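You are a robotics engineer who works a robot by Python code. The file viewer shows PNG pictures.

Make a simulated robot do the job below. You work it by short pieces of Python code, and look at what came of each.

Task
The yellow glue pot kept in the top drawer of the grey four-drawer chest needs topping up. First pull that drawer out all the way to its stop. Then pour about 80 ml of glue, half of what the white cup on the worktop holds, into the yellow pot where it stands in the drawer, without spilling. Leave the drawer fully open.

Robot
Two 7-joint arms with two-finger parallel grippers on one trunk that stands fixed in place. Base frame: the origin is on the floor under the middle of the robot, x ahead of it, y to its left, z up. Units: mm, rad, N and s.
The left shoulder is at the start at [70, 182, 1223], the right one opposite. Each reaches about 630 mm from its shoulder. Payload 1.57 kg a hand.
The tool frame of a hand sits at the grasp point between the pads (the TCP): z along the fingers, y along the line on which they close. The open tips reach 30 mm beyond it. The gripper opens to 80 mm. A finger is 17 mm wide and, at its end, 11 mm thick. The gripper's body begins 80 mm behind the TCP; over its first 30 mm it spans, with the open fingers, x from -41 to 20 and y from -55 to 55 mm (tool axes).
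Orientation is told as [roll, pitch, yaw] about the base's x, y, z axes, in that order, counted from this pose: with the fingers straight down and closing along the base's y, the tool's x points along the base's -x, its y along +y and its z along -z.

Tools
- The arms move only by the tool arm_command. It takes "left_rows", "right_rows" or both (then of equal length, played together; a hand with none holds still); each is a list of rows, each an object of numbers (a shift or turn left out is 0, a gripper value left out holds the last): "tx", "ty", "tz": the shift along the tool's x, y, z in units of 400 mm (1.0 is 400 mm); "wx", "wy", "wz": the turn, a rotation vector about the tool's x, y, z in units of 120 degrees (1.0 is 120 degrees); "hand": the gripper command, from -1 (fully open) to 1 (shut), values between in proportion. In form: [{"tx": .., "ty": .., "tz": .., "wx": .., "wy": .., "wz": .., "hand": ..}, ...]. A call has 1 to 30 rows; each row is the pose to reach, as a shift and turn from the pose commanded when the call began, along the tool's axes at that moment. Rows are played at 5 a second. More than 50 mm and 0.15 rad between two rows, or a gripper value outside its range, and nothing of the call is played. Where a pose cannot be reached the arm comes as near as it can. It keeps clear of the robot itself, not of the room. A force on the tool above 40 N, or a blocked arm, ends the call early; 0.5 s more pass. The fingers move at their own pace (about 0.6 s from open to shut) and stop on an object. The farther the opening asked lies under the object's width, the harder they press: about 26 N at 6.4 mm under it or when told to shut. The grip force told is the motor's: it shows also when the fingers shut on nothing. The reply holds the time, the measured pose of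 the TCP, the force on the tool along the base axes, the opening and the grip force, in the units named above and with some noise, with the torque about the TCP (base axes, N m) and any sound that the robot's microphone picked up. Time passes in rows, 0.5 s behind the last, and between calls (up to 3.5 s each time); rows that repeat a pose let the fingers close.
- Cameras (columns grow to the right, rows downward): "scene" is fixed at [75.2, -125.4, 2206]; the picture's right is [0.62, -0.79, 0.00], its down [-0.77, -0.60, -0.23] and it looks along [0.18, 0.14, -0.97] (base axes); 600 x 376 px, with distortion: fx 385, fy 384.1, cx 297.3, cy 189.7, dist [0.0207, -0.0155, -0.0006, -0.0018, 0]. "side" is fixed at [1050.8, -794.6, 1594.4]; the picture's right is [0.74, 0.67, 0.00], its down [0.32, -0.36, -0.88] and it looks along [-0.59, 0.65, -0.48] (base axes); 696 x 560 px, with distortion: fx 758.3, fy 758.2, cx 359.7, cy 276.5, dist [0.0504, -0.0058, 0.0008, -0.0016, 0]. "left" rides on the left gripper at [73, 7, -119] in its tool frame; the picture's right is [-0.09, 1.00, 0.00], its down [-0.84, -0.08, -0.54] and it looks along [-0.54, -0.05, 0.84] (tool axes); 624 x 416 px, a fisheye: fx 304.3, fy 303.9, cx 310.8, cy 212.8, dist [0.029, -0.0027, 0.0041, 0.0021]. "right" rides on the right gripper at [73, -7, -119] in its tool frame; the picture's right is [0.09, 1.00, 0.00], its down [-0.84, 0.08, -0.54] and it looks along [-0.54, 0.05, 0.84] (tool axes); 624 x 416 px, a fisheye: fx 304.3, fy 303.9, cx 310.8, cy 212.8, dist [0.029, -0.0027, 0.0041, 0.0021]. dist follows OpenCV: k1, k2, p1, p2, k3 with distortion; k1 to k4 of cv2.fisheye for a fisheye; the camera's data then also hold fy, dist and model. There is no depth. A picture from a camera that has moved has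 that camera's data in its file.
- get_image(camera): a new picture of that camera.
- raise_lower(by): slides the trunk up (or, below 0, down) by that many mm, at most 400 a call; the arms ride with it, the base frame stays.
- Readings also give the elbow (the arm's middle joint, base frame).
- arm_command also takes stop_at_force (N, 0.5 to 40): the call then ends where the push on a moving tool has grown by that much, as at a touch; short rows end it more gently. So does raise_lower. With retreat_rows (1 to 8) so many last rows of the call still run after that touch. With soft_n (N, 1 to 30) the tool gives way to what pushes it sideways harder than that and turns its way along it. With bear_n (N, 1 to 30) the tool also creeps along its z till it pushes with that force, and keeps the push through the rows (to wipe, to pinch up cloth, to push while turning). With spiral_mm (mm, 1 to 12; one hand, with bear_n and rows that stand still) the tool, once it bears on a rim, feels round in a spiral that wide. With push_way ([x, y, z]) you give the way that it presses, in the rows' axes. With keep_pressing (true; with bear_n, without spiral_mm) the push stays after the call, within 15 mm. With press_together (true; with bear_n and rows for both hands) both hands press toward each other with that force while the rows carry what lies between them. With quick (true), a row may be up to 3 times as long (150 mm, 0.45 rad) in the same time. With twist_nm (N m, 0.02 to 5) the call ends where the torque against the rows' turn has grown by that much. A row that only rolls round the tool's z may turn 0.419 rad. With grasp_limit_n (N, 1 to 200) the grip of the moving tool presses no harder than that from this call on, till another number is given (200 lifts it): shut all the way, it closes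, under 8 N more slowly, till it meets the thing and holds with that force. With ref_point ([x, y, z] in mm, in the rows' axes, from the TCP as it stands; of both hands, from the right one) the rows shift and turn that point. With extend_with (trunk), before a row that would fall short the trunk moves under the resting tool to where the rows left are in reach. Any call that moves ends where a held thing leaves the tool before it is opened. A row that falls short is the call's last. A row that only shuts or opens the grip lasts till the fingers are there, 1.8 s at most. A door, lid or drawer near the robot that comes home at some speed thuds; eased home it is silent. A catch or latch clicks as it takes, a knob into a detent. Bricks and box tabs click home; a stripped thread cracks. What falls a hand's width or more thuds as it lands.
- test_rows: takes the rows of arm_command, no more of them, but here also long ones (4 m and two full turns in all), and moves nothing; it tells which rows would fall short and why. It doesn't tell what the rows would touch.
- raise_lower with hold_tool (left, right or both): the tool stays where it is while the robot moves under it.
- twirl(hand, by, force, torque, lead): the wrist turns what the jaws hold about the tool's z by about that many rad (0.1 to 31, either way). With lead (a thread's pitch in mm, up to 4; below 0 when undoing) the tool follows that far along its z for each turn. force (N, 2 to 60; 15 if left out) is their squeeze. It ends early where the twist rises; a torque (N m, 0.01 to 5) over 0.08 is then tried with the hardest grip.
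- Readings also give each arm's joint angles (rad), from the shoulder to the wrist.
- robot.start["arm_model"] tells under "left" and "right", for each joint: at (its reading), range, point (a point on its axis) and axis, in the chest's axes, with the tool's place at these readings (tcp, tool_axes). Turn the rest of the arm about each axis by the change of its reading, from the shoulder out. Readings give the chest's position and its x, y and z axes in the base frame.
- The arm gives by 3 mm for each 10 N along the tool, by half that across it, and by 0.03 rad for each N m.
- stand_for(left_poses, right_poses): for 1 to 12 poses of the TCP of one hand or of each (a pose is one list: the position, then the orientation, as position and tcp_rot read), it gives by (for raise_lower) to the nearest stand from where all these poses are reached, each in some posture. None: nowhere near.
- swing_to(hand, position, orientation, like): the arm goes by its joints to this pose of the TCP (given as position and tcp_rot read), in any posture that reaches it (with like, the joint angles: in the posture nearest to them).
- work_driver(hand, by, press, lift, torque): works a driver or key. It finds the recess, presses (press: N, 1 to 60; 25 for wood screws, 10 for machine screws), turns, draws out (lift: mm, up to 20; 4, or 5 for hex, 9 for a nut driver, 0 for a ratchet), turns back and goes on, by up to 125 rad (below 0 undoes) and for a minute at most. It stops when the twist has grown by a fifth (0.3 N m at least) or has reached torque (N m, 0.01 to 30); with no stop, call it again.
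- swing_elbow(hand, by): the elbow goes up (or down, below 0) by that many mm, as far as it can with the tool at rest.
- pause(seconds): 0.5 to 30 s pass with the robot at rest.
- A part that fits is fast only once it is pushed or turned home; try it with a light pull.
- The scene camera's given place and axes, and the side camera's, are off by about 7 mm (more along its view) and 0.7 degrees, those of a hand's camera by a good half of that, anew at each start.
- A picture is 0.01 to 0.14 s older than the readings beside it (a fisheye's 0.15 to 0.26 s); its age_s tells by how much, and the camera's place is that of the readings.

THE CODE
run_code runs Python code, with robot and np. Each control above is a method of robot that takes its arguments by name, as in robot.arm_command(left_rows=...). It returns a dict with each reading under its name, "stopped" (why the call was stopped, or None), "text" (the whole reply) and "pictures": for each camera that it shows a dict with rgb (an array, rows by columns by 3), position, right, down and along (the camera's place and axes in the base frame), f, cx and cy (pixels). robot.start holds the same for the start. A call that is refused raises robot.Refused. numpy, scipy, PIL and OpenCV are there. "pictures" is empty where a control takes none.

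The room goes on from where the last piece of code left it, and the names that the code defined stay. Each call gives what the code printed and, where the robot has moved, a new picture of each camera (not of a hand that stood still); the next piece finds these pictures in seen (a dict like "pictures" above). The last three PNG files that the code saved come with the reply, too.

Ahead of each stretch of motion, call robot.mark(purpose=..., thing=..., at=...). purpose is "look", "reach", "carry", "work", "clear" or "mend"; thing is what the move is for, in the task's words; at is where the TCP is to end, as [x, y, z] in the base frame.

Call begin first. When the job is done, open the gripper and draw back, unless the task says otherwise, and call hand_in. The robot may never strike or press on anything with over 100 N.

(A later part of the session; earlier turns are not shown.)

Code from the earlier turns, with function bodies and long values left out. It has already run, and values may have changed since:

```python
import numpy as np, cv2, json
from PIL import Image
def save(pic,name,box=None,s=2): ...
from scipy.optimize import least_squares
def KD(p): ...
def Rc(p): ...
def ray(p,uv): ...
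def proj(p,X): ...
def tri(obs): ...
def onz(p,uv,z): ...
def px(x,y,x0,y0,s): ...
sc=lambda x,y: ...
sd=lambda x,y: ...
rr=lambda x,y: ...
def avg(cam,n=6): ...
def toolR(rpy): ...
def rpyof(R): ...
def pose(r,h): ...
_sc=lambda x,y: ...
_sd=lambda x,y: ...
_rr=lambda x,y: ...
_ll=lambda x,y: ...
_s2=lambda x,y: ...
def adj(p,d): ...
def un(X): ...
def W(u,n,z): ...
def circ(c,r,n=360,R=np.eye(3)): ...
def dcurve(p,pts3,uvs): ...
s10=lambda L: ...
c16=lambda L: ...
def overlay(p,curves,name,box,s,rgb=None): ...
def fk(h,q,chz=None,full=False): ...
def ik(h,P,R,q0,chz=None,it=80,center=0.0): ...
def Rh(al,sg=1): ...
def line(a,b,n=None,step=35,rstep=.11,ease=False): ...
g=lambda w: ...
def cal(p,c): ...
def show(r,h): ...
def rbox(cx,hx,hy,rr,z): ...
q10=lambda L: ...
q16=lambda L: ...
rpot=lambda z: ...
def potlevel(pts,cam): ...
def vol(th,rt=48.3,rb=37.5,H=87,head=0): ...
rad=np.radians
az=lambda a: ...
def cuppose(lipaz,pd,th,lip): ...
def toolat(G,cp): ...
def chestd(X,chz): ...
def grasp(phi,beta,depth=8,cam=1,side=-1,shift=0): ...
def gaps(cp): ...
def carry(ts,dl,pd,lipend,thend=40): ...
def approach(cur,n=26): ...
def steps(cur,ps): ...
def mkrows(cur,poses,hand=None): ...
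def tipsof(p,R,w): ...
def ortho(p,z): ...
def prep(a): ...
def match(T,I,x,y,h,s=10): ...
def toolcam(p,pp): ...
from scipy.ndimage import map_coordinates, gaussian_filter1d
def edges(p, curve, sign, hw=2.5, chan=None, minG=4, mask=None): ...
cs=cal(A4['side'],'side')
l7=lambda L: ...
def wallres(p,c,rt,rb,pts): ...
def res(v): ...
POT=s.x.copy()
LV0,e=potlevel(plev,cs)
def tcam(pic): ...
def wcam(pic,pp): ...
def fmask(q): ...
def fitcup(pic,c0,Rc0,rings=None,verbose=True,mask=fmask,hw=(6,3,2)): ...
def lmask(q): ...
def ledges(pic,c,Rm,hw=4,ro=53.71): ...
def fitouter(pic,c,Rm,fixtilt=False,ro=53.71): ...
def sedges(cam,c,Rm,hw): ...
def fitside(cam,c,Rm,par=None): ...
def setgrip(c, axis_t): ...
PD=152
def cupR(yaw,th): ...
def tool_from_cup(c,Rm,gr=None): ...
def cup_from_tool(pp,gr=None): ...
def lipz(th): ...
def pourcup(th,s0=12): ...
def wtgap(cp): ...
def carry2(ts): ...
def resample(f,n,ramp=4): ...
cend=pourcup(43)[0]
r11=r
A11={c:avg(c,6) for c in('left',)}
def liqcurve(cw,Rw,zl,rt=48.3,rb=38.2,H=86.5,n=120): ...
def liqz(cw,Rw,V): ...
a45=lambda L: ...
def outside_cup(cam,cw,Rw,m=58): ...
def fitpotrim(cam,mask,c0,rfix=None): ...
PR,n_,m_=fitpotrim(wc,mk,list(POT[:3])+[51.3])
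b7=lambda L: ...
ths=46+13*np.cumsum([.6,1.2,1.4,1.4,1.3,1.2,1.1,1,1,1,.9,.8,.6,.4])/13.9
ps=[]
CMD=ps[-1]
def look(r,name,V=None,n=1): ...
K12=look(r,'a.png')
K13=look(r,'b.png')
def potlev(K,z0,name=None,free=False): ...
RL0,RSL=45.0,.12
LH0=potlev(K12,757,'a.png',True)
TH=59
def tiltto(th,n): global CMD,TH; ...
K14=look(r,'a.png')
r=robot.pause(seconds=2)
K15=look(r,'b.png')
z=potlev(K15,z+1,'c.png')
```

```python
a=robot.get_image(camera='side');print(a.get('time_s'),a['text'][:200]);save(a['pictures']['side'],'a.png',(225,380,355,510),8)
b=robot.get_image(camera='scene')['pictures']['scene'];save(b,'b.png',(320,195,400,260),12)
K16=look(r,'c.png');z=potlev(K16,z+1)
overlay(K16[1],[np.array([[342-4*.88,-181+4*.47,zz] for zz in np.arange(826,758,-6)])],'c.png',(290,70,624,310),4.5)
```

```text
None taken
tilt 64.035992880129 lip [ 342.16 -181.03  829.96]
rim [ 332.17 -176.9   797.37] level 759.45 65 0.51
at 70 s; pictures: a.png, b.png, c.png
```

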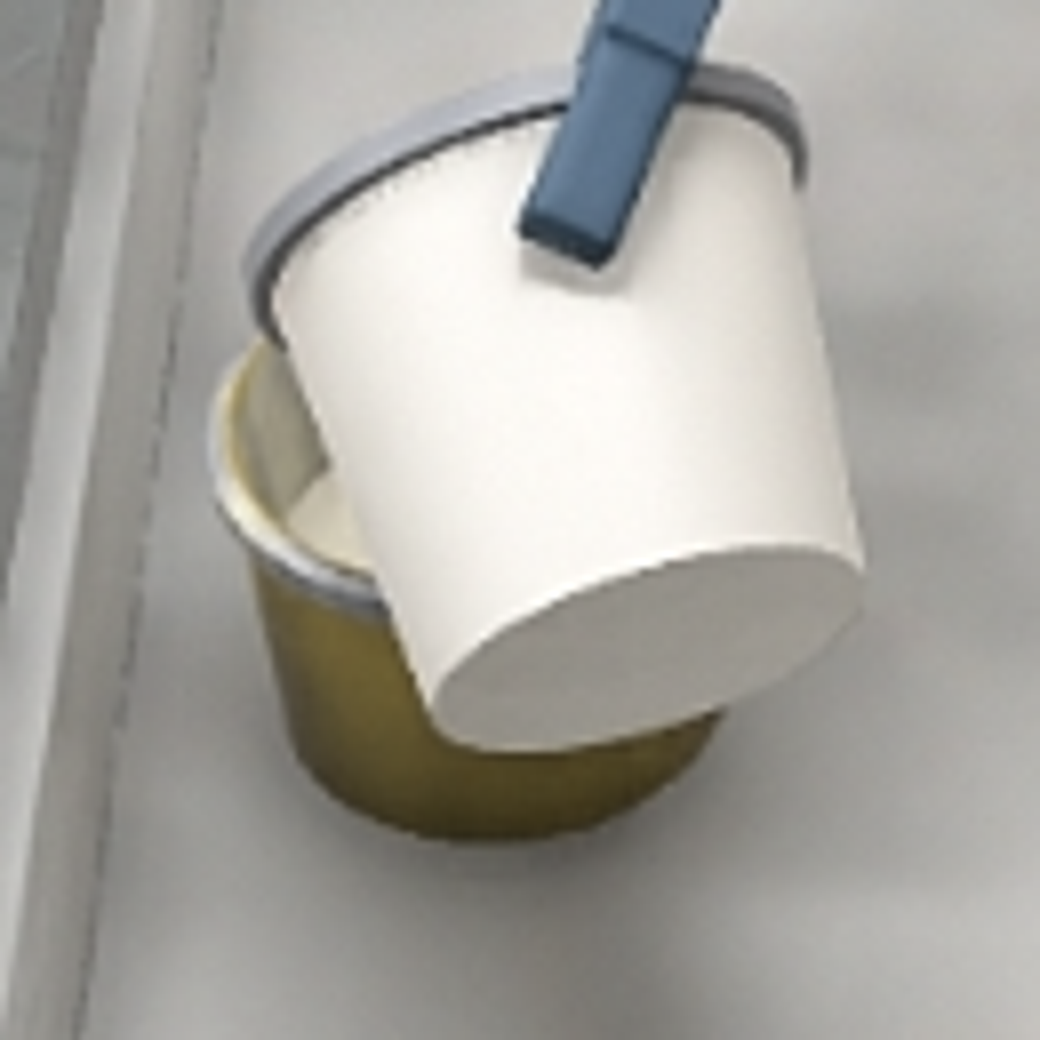

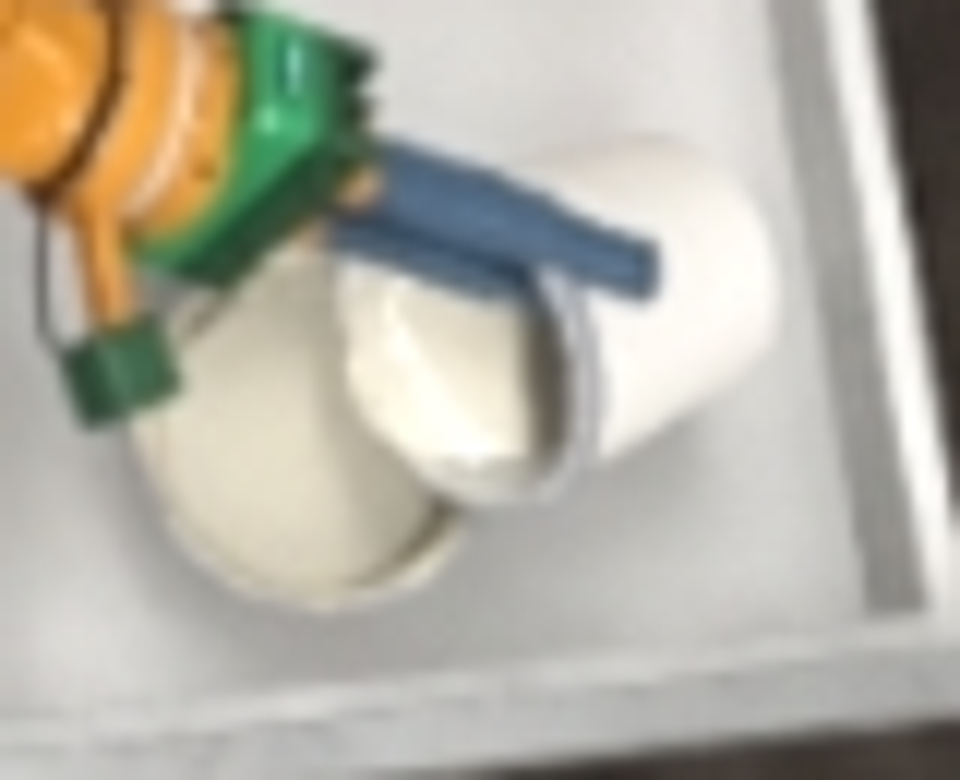

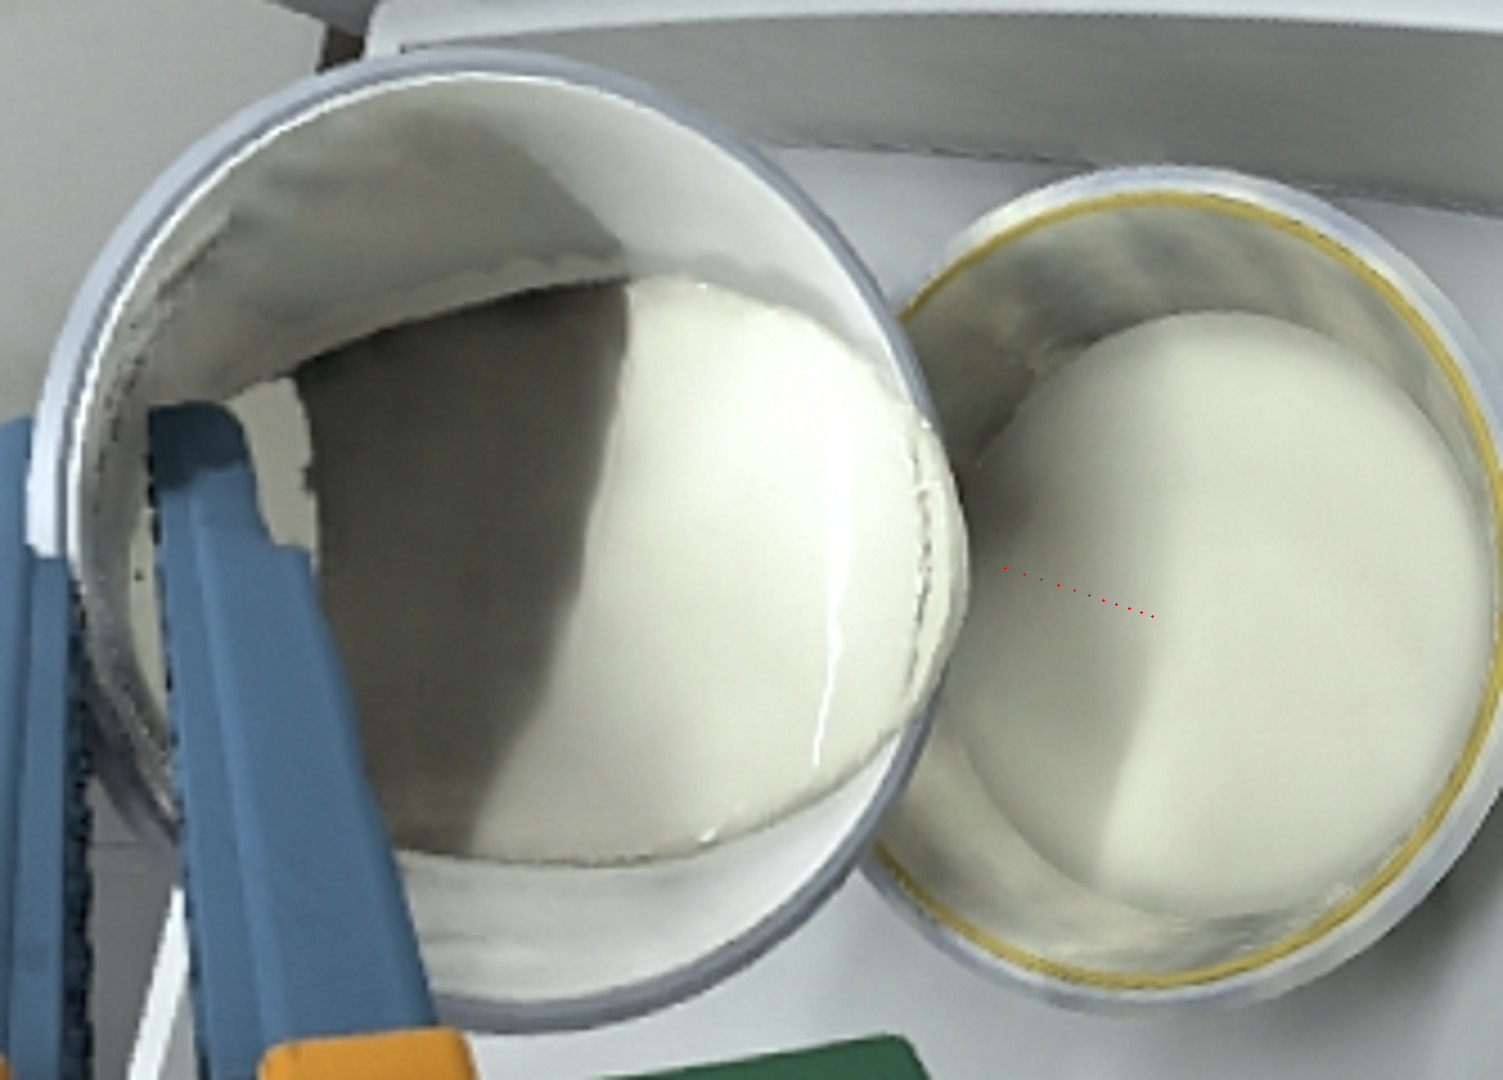

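```python
def pourcup(th,s0=12):
    Rm=cupR(PD,th);lz=797.4+(54-s0)*np.tan(rad(max(83.6-th,0)))+15/np.cos(rad(83.6-th));lz=max(lz,820)
    lip=np.array([POT[0],POT[1],lz])-az(PD)*s0;return lip-Rm[:,0]*49.3,Rm
S0=12
def tiltto(th,n,s0=None):
    global CMD,TH,S0
    s0=S0 if s0 is None else s0
    t=np.arange(1,n+1)/n;f=(.5*t+.5*(.5-.5*np.cos(np.pi*t)))
    ps=[tool_from_cup(*pourcup(TH+(th-TH)*x,S0+(s0-S0)*x)) for x in f]
    robot.mark(purpose='work',thing='glue into the yellow pot',at=ps[-1][0].tolist())
    r=robot.arm_command(left_rows=mkrows(CMD,ps,1));CMD=ps[-1];TH=th;S0=s0;return r
def ml(z): return np.pi*(RL0+((z+LH0)/2-757.5)*RSL)**2*(z-LH0)/1000
def grab(r):
    pic=robot.get_image(camera='left')['pictures']['left'];pp=pose(r,'left');return (pic,wcam(pic,pp))+cup_from_tool(pp)
def sheet(Ks,name,box=(400,90,624,310),s=2.5,nc=3):
    ims=[np.array(Image.fromarray(k[0]['rgb']).crop(box).resize((int((box[2]-box[0])*s),int((box[3]-box[1])*s)),Image.BICUBIC)) for k in Ks]
    while len(ims)%nc: ims.append(ims[0]*0)
    Image.fromarray(np.vstack([np.hstack(ims[i:i+nc]) for i in range(0,len(ims),nc)])).save(name)
r=tiltto(70,7,3);show(r,'left')
Ks=[grab(r)]
for i in range(5):
    r=robot.pause(seconds=.6);print(r['time_s'],r['left_mean force']);Ks.append(grab(r))
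for k in Ks: z=potlev(k,z+.5);print('  ml',round(ml(z)))
sheet(Ks,'a.png');potlev(Ks[-1],z,'b.png')
```

```text
stopped None
time_s: 71.4
left_position: [374.0, -184.7, 911.1]
left_tcp_rot: [-1.264, 0.368, 0.548]
left_ft_force: [0.0, 0.1, -2.0]
left_moment: [0.07, -0.03, -0.01]
left_grip_width: 7.0
left_finger_force: 25.9
left_joint angles: [0.862, 0.164, -1.351, 1.71, -2.822, 0.515, -0.602]
left_elbow: [238.6, 195.9, 952.8]
left joints allow a turn about the tool's z of: [2.443, -1.745]
chest position: [1.2, -1.6, 1091.3]
un [395.06 133.86 911.1 ] F [-0.07  0.07 -2.  ]
72.2 [-0.07, 0.1, -1.81]
72.9 [0.12, 0.05, -1.88]
73.7 [-0.18, 0.03, -1.5]
74.5 [-0.14, 0.17, -1.9]
75.2 [0.12, 0.43, -1.92]
rim [ 331.82 -175.77  797.93] level 759.96 71 0.54
  ml 19
rim [ 331.62 -175.98  797.89] level 760.45 71 0.51
  ml 22
rim [ 331.64 -175.99  797.88] level 760.63 68 0.57
  ml 24
rim [ 331.65 -175.97  797.89] level 761.07 68 0.59
  ml 26
rim [ 331.64 -175.98  797.97] level 761.31 70 0.61
  ml 28
rim [ 331.65 -175.97  797.94] level 761.6 71 0.6
  ml 30
rim [ 331.65 -175.97  797.94] level 761.59 71 0.6
at 75 s; pictures: scene, left, side, a.png, b.png
```

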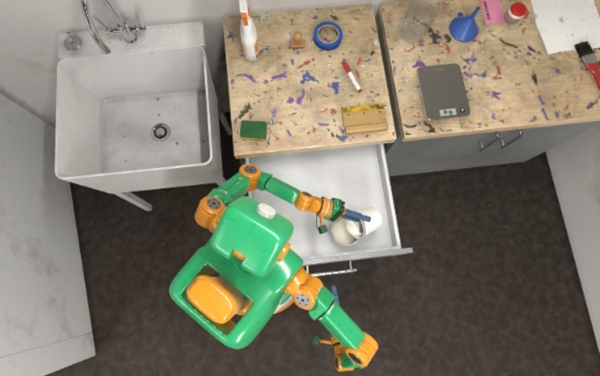

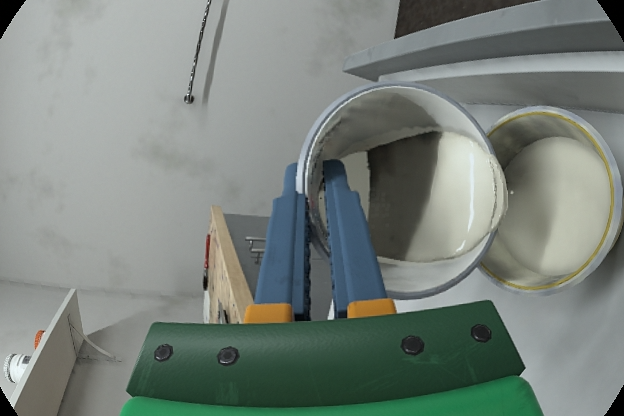

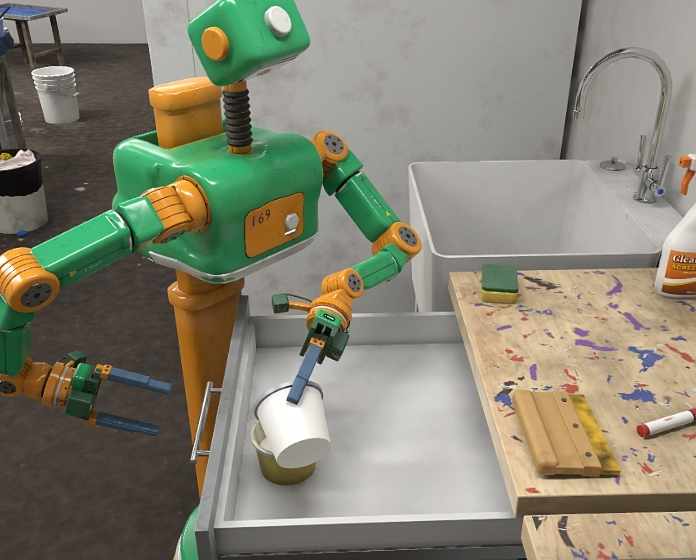

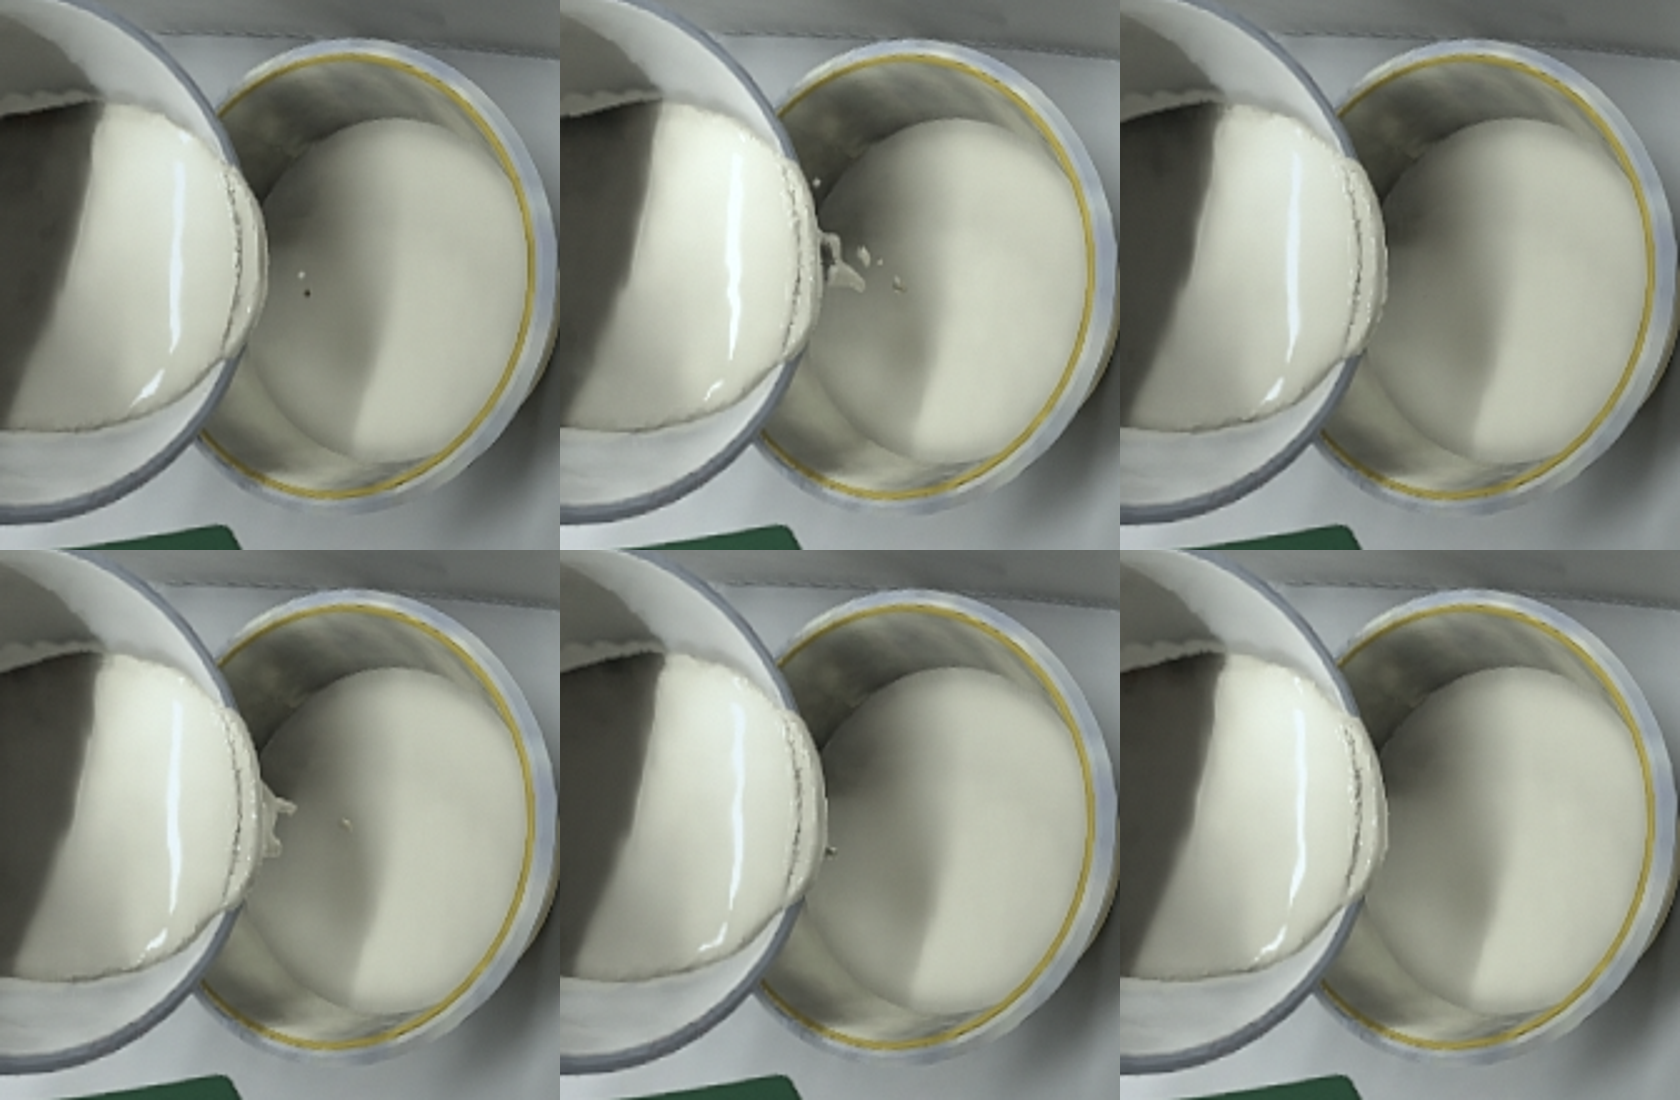

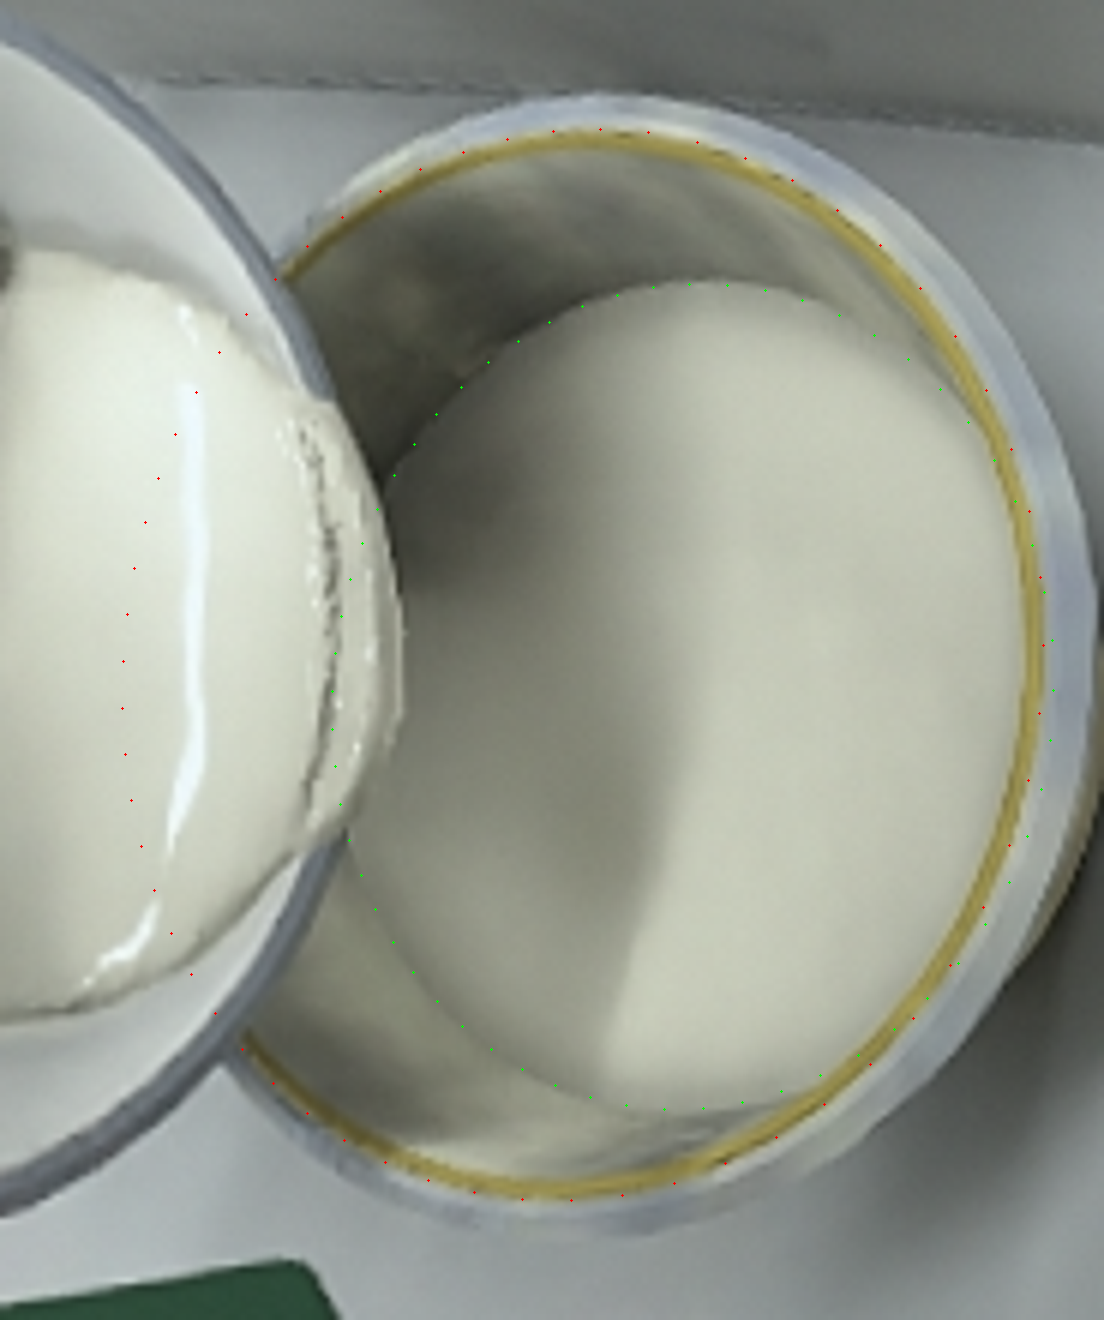

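```python
RL0,RSL=45.8,.103
LH0=potlev(K12,755,None,True);z=potlev(Ks[-1],760,None,True);print('ml',ml(z))
def tiltrows(th,n,s0=None,pd=None):
    global PD
    s0=S0 if s0 is None else s0;pd0=PD;pd=PD if pd is None else pd
    t=np.arange(1,n+1)/n;f=(.5*t+.5*(.5-.5*np.cos(np.pi*t)));ps=[]
    for x in f:
        PD=pd0+(pd-pd0)*x;ps.append(tool_from_cup(*pourcup(TH+(th-TH)*x,S0+(s0-S0)*x)))
    PD=pd0;return ps,th,s0,pd
def tiltto(*a,**k):
    global CMD,TH,S0,PD
    ps,th,s0,pd=tiltrows(*a,**k)
    robot.mark(purpose='work',thing='glue into the yellow pot',at=ps[-1][0].tolist())
    r=robot.arm_command(left_rows=mkrows(CMD,ps,1));CMD=ps[-1];TH=th;S0=s0;PD=pd;return r
t=robot.test_rows(left_rows=mkrows(CMD,tiltrows(78,9,5,145)[0],1))['text'];print(t)
LOG=[]
if t.startswith('every'):
    r=tiltto(78,9,5,145);show(r,'left');Ks=[];z+=1.5
    for i in range(9):
        r=robot.pause(seconds=.8);k=grab(r);Ks.append(k);z=potlev(k,z+.5);LOG.append((r['time_s'],r['left_mean force'][2],ml(z)));print(np.round(LOG[-1],2))
        if ml(z)>56:break
    sheet(Ks[-6:],'a.png');potlev(Ks[-1],z,'b.png',True)
```

```text
free [754.59  45.57]
rim [ 330.75 -176.39  798.12] level 754.78 68 0.4
free [760.55  45.86]
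rim [ 331.65 -175.97  797.94] level 759.98 73 0.36
ml 34.244268228960195
every row is in reach
stopped None
time_s: 81.1
left_position: [363.7, -183.6, 909.3]
left_tcp_rot: [-1.389, 0.294, 0.386]
left_ft_force: [-0.1, 0.4, -1.8]
left_moment: [0.07, 0.01, 0.01]
left_grip_width: 7.0
left_finger_force: 26.3
left_joint angles: [0.777, 0.199, -1.307, 1.656, -2.574, 0.286, -1.037]
left_elbow: [226.7, 204.8, 940.6]
left joints allow a turn about the tool's z of: [2.269, -2.094]
chest position: [1.2, -1.5, 1091.1]
un [387.   127.35 909.3 ] F [-0.35  0.21 -1.8 ]
rim [ 331.45 -175.82  797.22] level 763.15 78 0.3
[81.9  -1.46 55.51]
rim [ 331.46 -175.82  797.21] level 763.7 73 0.22
[83.3  -1.43 59.24]
free [763.81  46.38]
rim [ 331.46 -175.82  797.21] level 763.7 73 0.22
at 83 s; pictures: scene, left, side, a.png, b.png
```

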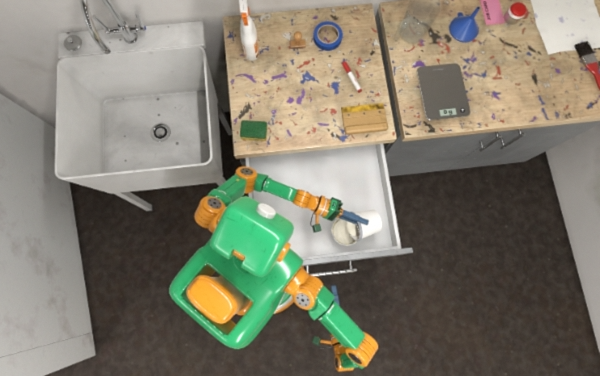

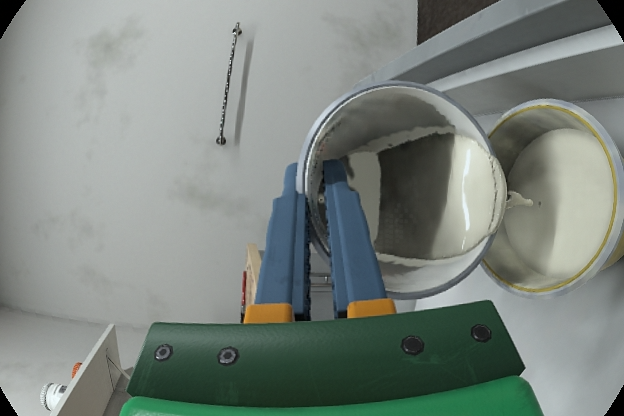

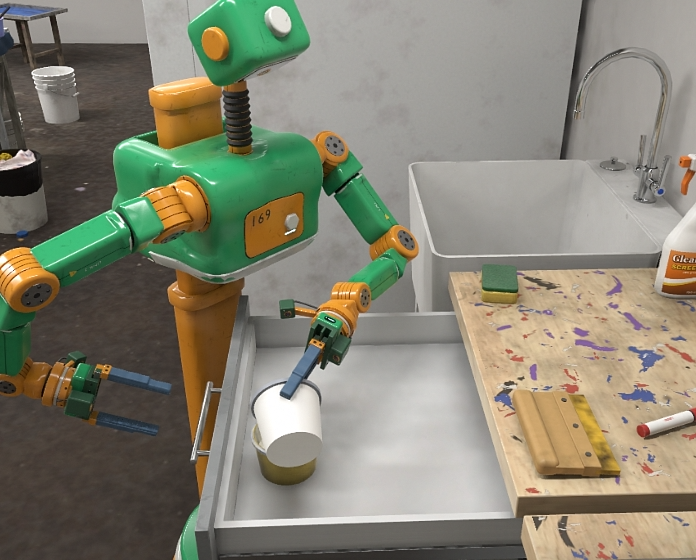

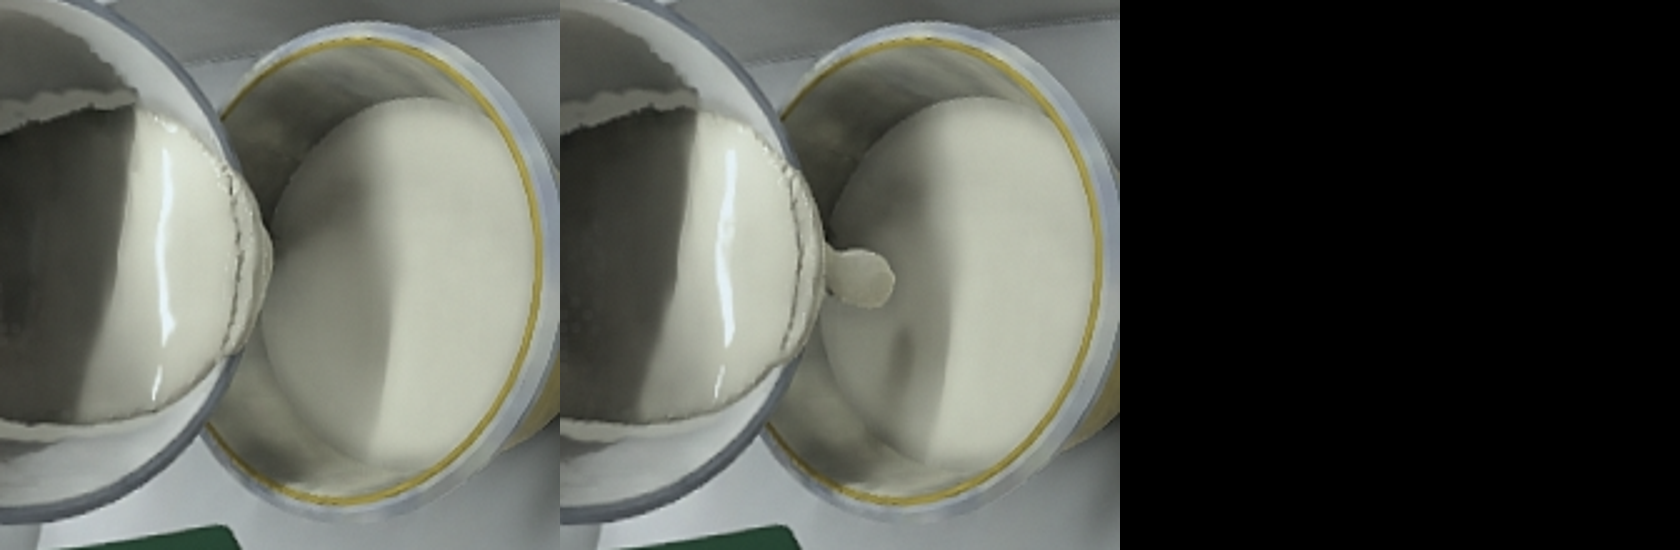

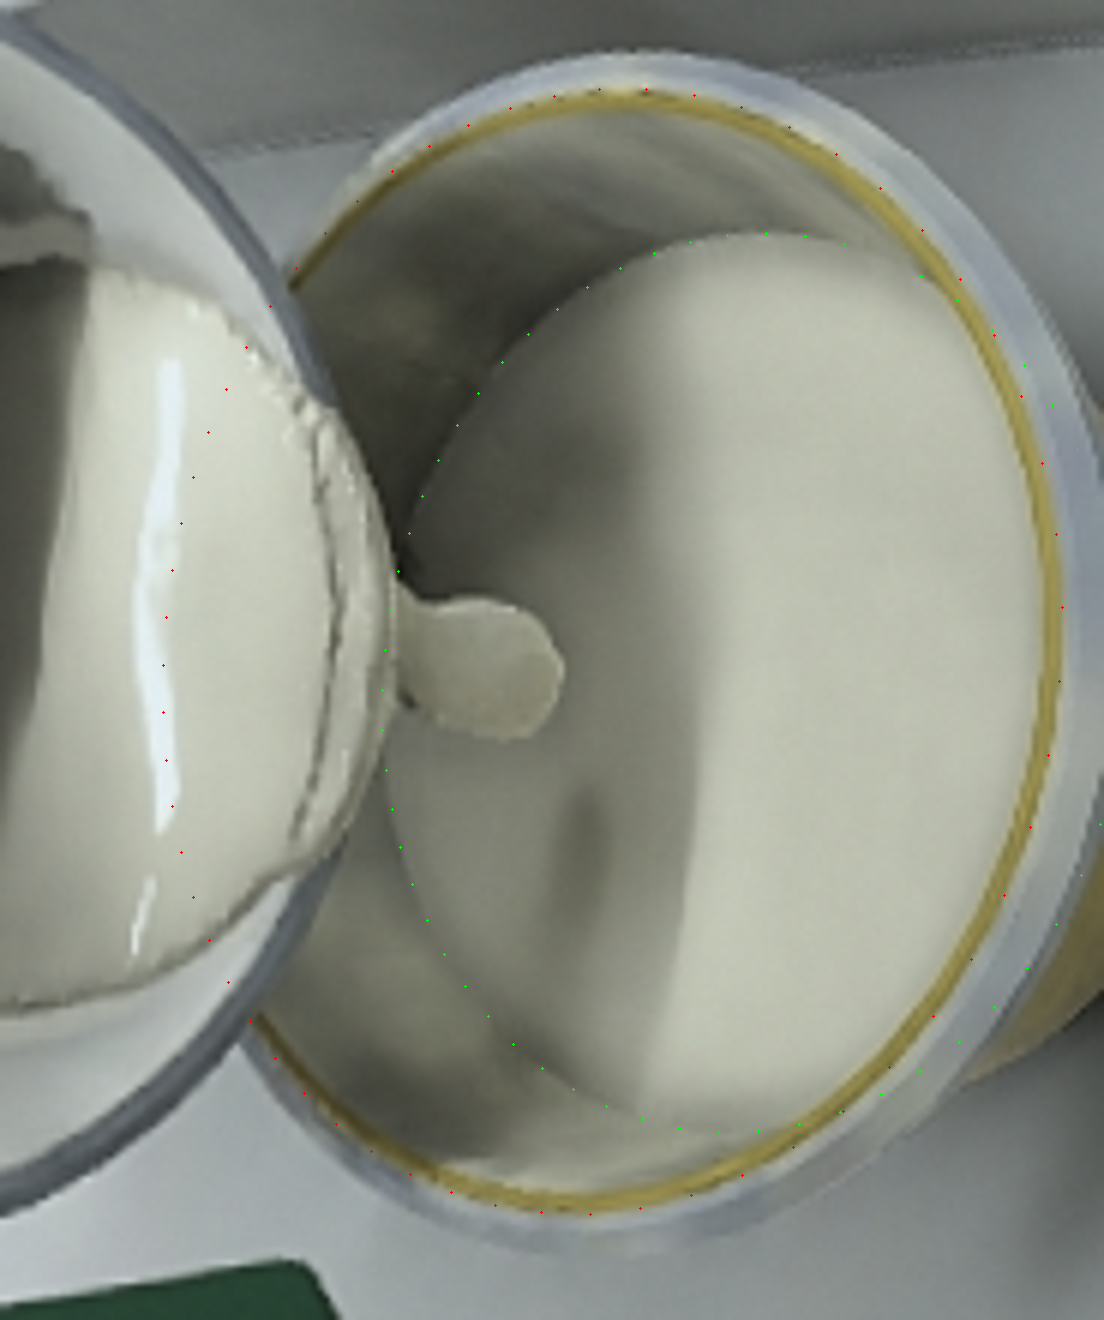

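```python
Ks=[];z+=1.2
k=grab(r);Ks.append(k);z=potlev(k,z);print(ml(z))
for i in range(14):
    if ml(z)>76.5:break
    r=robot.pause(seconds=1.0 if ml(z)<73 else .6);k=grab(r);Ks.append(k);z=potlev(k,z+.2);LOG.append((r['time_s'],r['left_mean force'][2],ml(z)));print(np.round(LOG[-1],2))
if ml(z)>76.5:
    r=tiltto(46,10,8,150);show(r,'left');Ks.append(grab(r))
    r=robot.pause(seconds=3);print(r['time_s'],r['left_mean force']);Ks.append(grab(r))
    z2=potlev(Ks[-1],z+.4,'b.png',True);print(ml(z2))
sheet(Ks[-6:],'a.png')
```

```text
rim [ 331.44 -175.82  797.18] level 765.36 72 0.34
70.52829876646727
rim [ 331.46 -175.81  797.29] level 765.88 71 0.33
[88.5  -1.18 74.12]
rim [ 331.45 -175.83  797.28] level 766.04 73 0.38
[89.6  -1.59 75.17]
rim [ 331.46 -175.83  797.26] level 766.11 69 0.21
[90.7  -1.22 75.65]
rim [ 331.45 -175.83  797.27] level 766.14 79 0.7
[91.3  -1.17 75.84]
rim [ 331.46 -175.83  797.28] level 766.11 79 0.7
[91.9  -1.03 75.69]
rim [ 331.47 -175.81  797.27] level 766.24 79 0.67
[92.5  -1.54 76.54]
stopped None
time_s: 94.8
left_position: [405.0, -205.4, 914.0]
left_tcp_rot: [-0.843, 0.553, 0.701]
left_ft_force: [-0.1, 0.3, -1.3]
left_moment: [0.01, -0.03, -0.04]
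left_grip_width: 6.9
left_finger_force: 25.8
left_joint angles: [1.175, -0.058, -1.295, 1.265, -1.953, 0.747, -0.988]
left_elbow: [271.4, 146.9, 1012.8]
left joints allow a turn about the tool's z of: [2.094, -3.142]
chest position: [1.5, -1.9, 1091.1]
un [431.62 141.14 914.  ] F [-0.28  0.14 -1.3 ]
98.0 [0.16, 0.08, -1.4]
free [772.62  44.23]
rim [ 331.35 -176.94  797.18] level 763.09 48 1.21
55.14143542655622
at 98 s; pictures: scene, left, side, b.png, a.png
```

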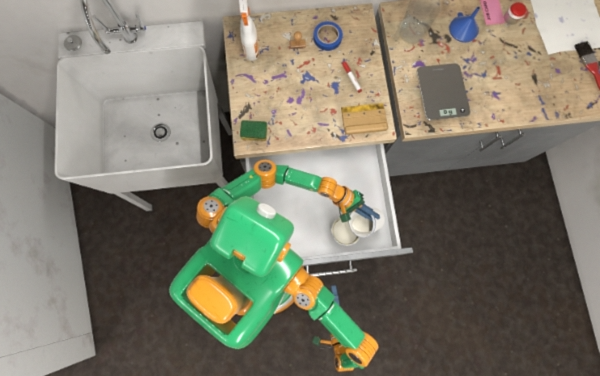

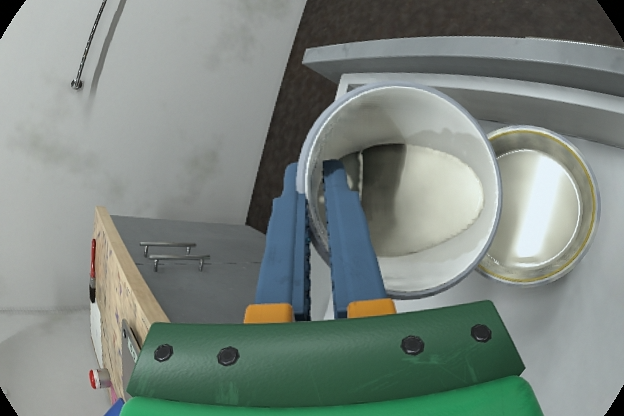

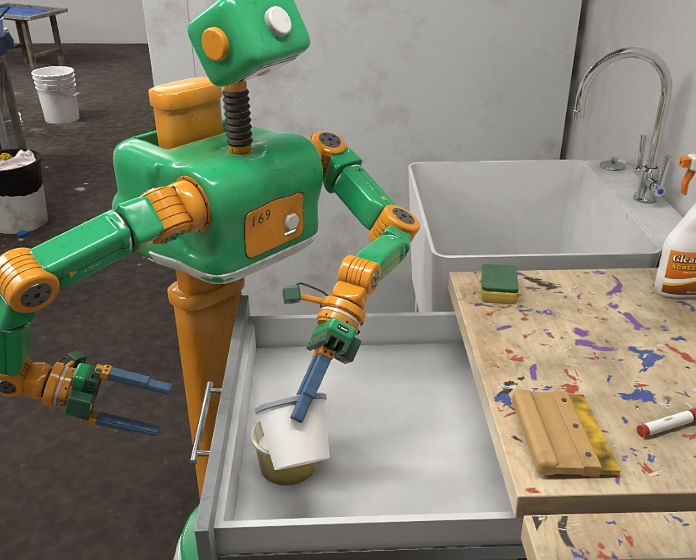

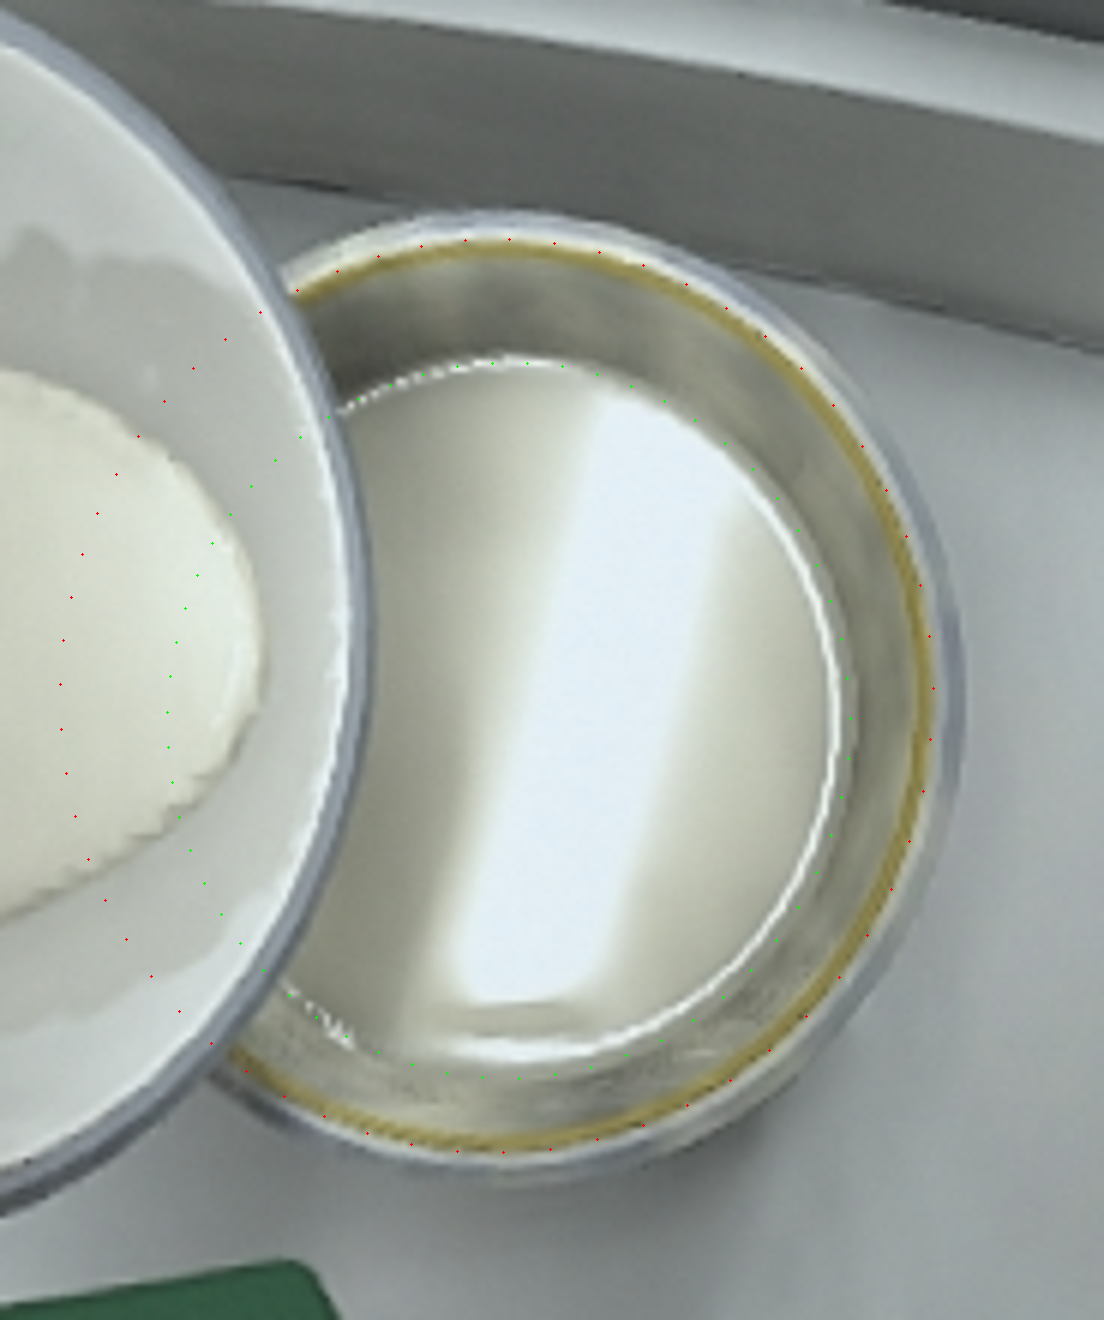

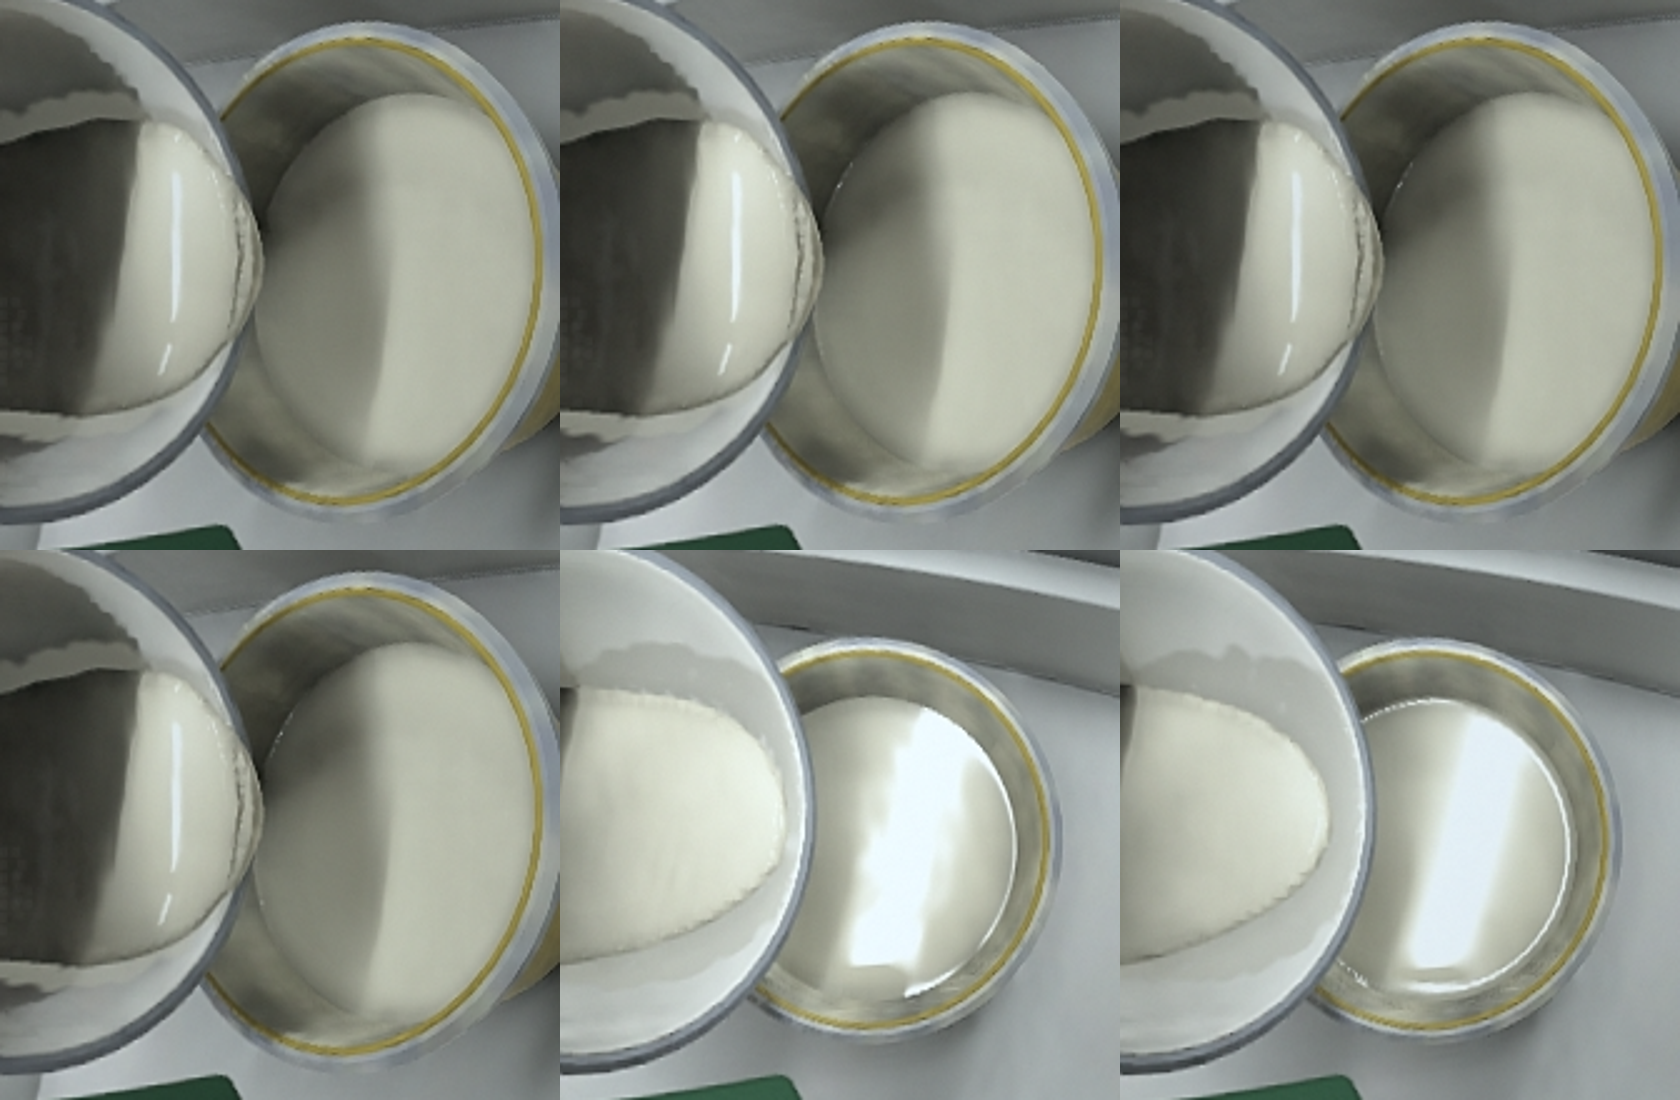

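```python
r20=r;pic=avg('left',4);pp=pose(r20,'left');K20=(pic,wcam(pic,pp))+cup_from_tool(pp)
pp=pose(r11,'left');K11=(A11['left'],wcam(A11['left'],pp))+cup_from_tool(pp)
def ridge(K,z0):
    pic,wc,cw,Rw=K;mk=outside_cup(wc,cw,Rw,58);v,_,_=fitpotrim(wc,mk,PR,rfix=PR[3]);dz=v[2]-PR[2]
    I=pic['rgb'].astype(float).mean(2);qc=proj(wc,[v[0],v[1],z0+dz]);pts=[]
    for q in proj(wc,circ([v[0],v[1],z0+dz],43.5+(z0-755)*RSL,180)):
        n=(q-qc)/np.linalg.norm(q-qc);a=np.degrees(np.arctan2(n[1],n[0]))
        if not mk(q) or not(-35<a<60 or -125<a<-88 or 122<a<140):continue
        s=np.arange(-4,4,.1);pr=gaussian_filter1d(map_coordinates(I,[q[1]+s*n[1],q[0]+s*n[0]],order=1),5);pts.append(q+n*s[pr.argmax()])
    s=least_squares(lambda w:dcurve(wc,circ([w[1],w[2],w[0]+dz],43.5+(w[0]-755)*RSL,720),pts),[z0,v[0],v[1]],diff_step=1e-5,loss='soft_l1',f_scale=.3)
    print(s.x,v,len(pts),np.median(np.abs(s.fun)));return s.x[0]
za=ridge(K11,755);zb=ridge(K20,766.5);print('rise',zb-za,'ml',ml(LH0+zb-za))
for k,z0 in((K12,755),(K13,755),(K14,755),(K15,756.5),(K16,757.5)): potlev(k,z0)
A20=avg('side',6)
c20=cal(A20,'side')
lv=lambda dz:circ([POT[0],POT[1],LV0+dz],rpot(LV0)+dz*RSL,160)
overlay(c20,[lv(0),lv(12)],'a.png',(245,410,295,470),18)
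overlay(cs,[lv(0),lv(12)],'b.png',(245,410,295,470),18)
pic,wc,cw,Rw=K20
overlay(wc,[liqcurve(cw,Rw,liqz(cw,Rw,V)[0]) for V in(70,80,90)],'c.png',(290,70,624,310),4.5)
```

```text
[ 754.89  331.83 -177.49] [ 331.46 -177.24  797.42   51.77] 66 0.07819845769244571
[ 766.54  331.96 -177.46] [ 331.36 -176.95  797.2    51.77] 57 0.17159362482511867
rise 11.65216293079061 ml 77.86308873949065
rim [ 330.75 -176.39  798.12] level 754.78 68 0.4
rim [ 330.98 -176.32  798.02] level 754.51 72 0.44
rim [ 332.24 -176.14  797.06] level 755.08 75 0.39
rim [ 332.18 -176.91  797.39] level 756.61 72 0.28
rim [ 332.17 -176.9   797.37] level 757.49 72 0.35
at 98 s; pictures: a.png, b.png, c.png
```

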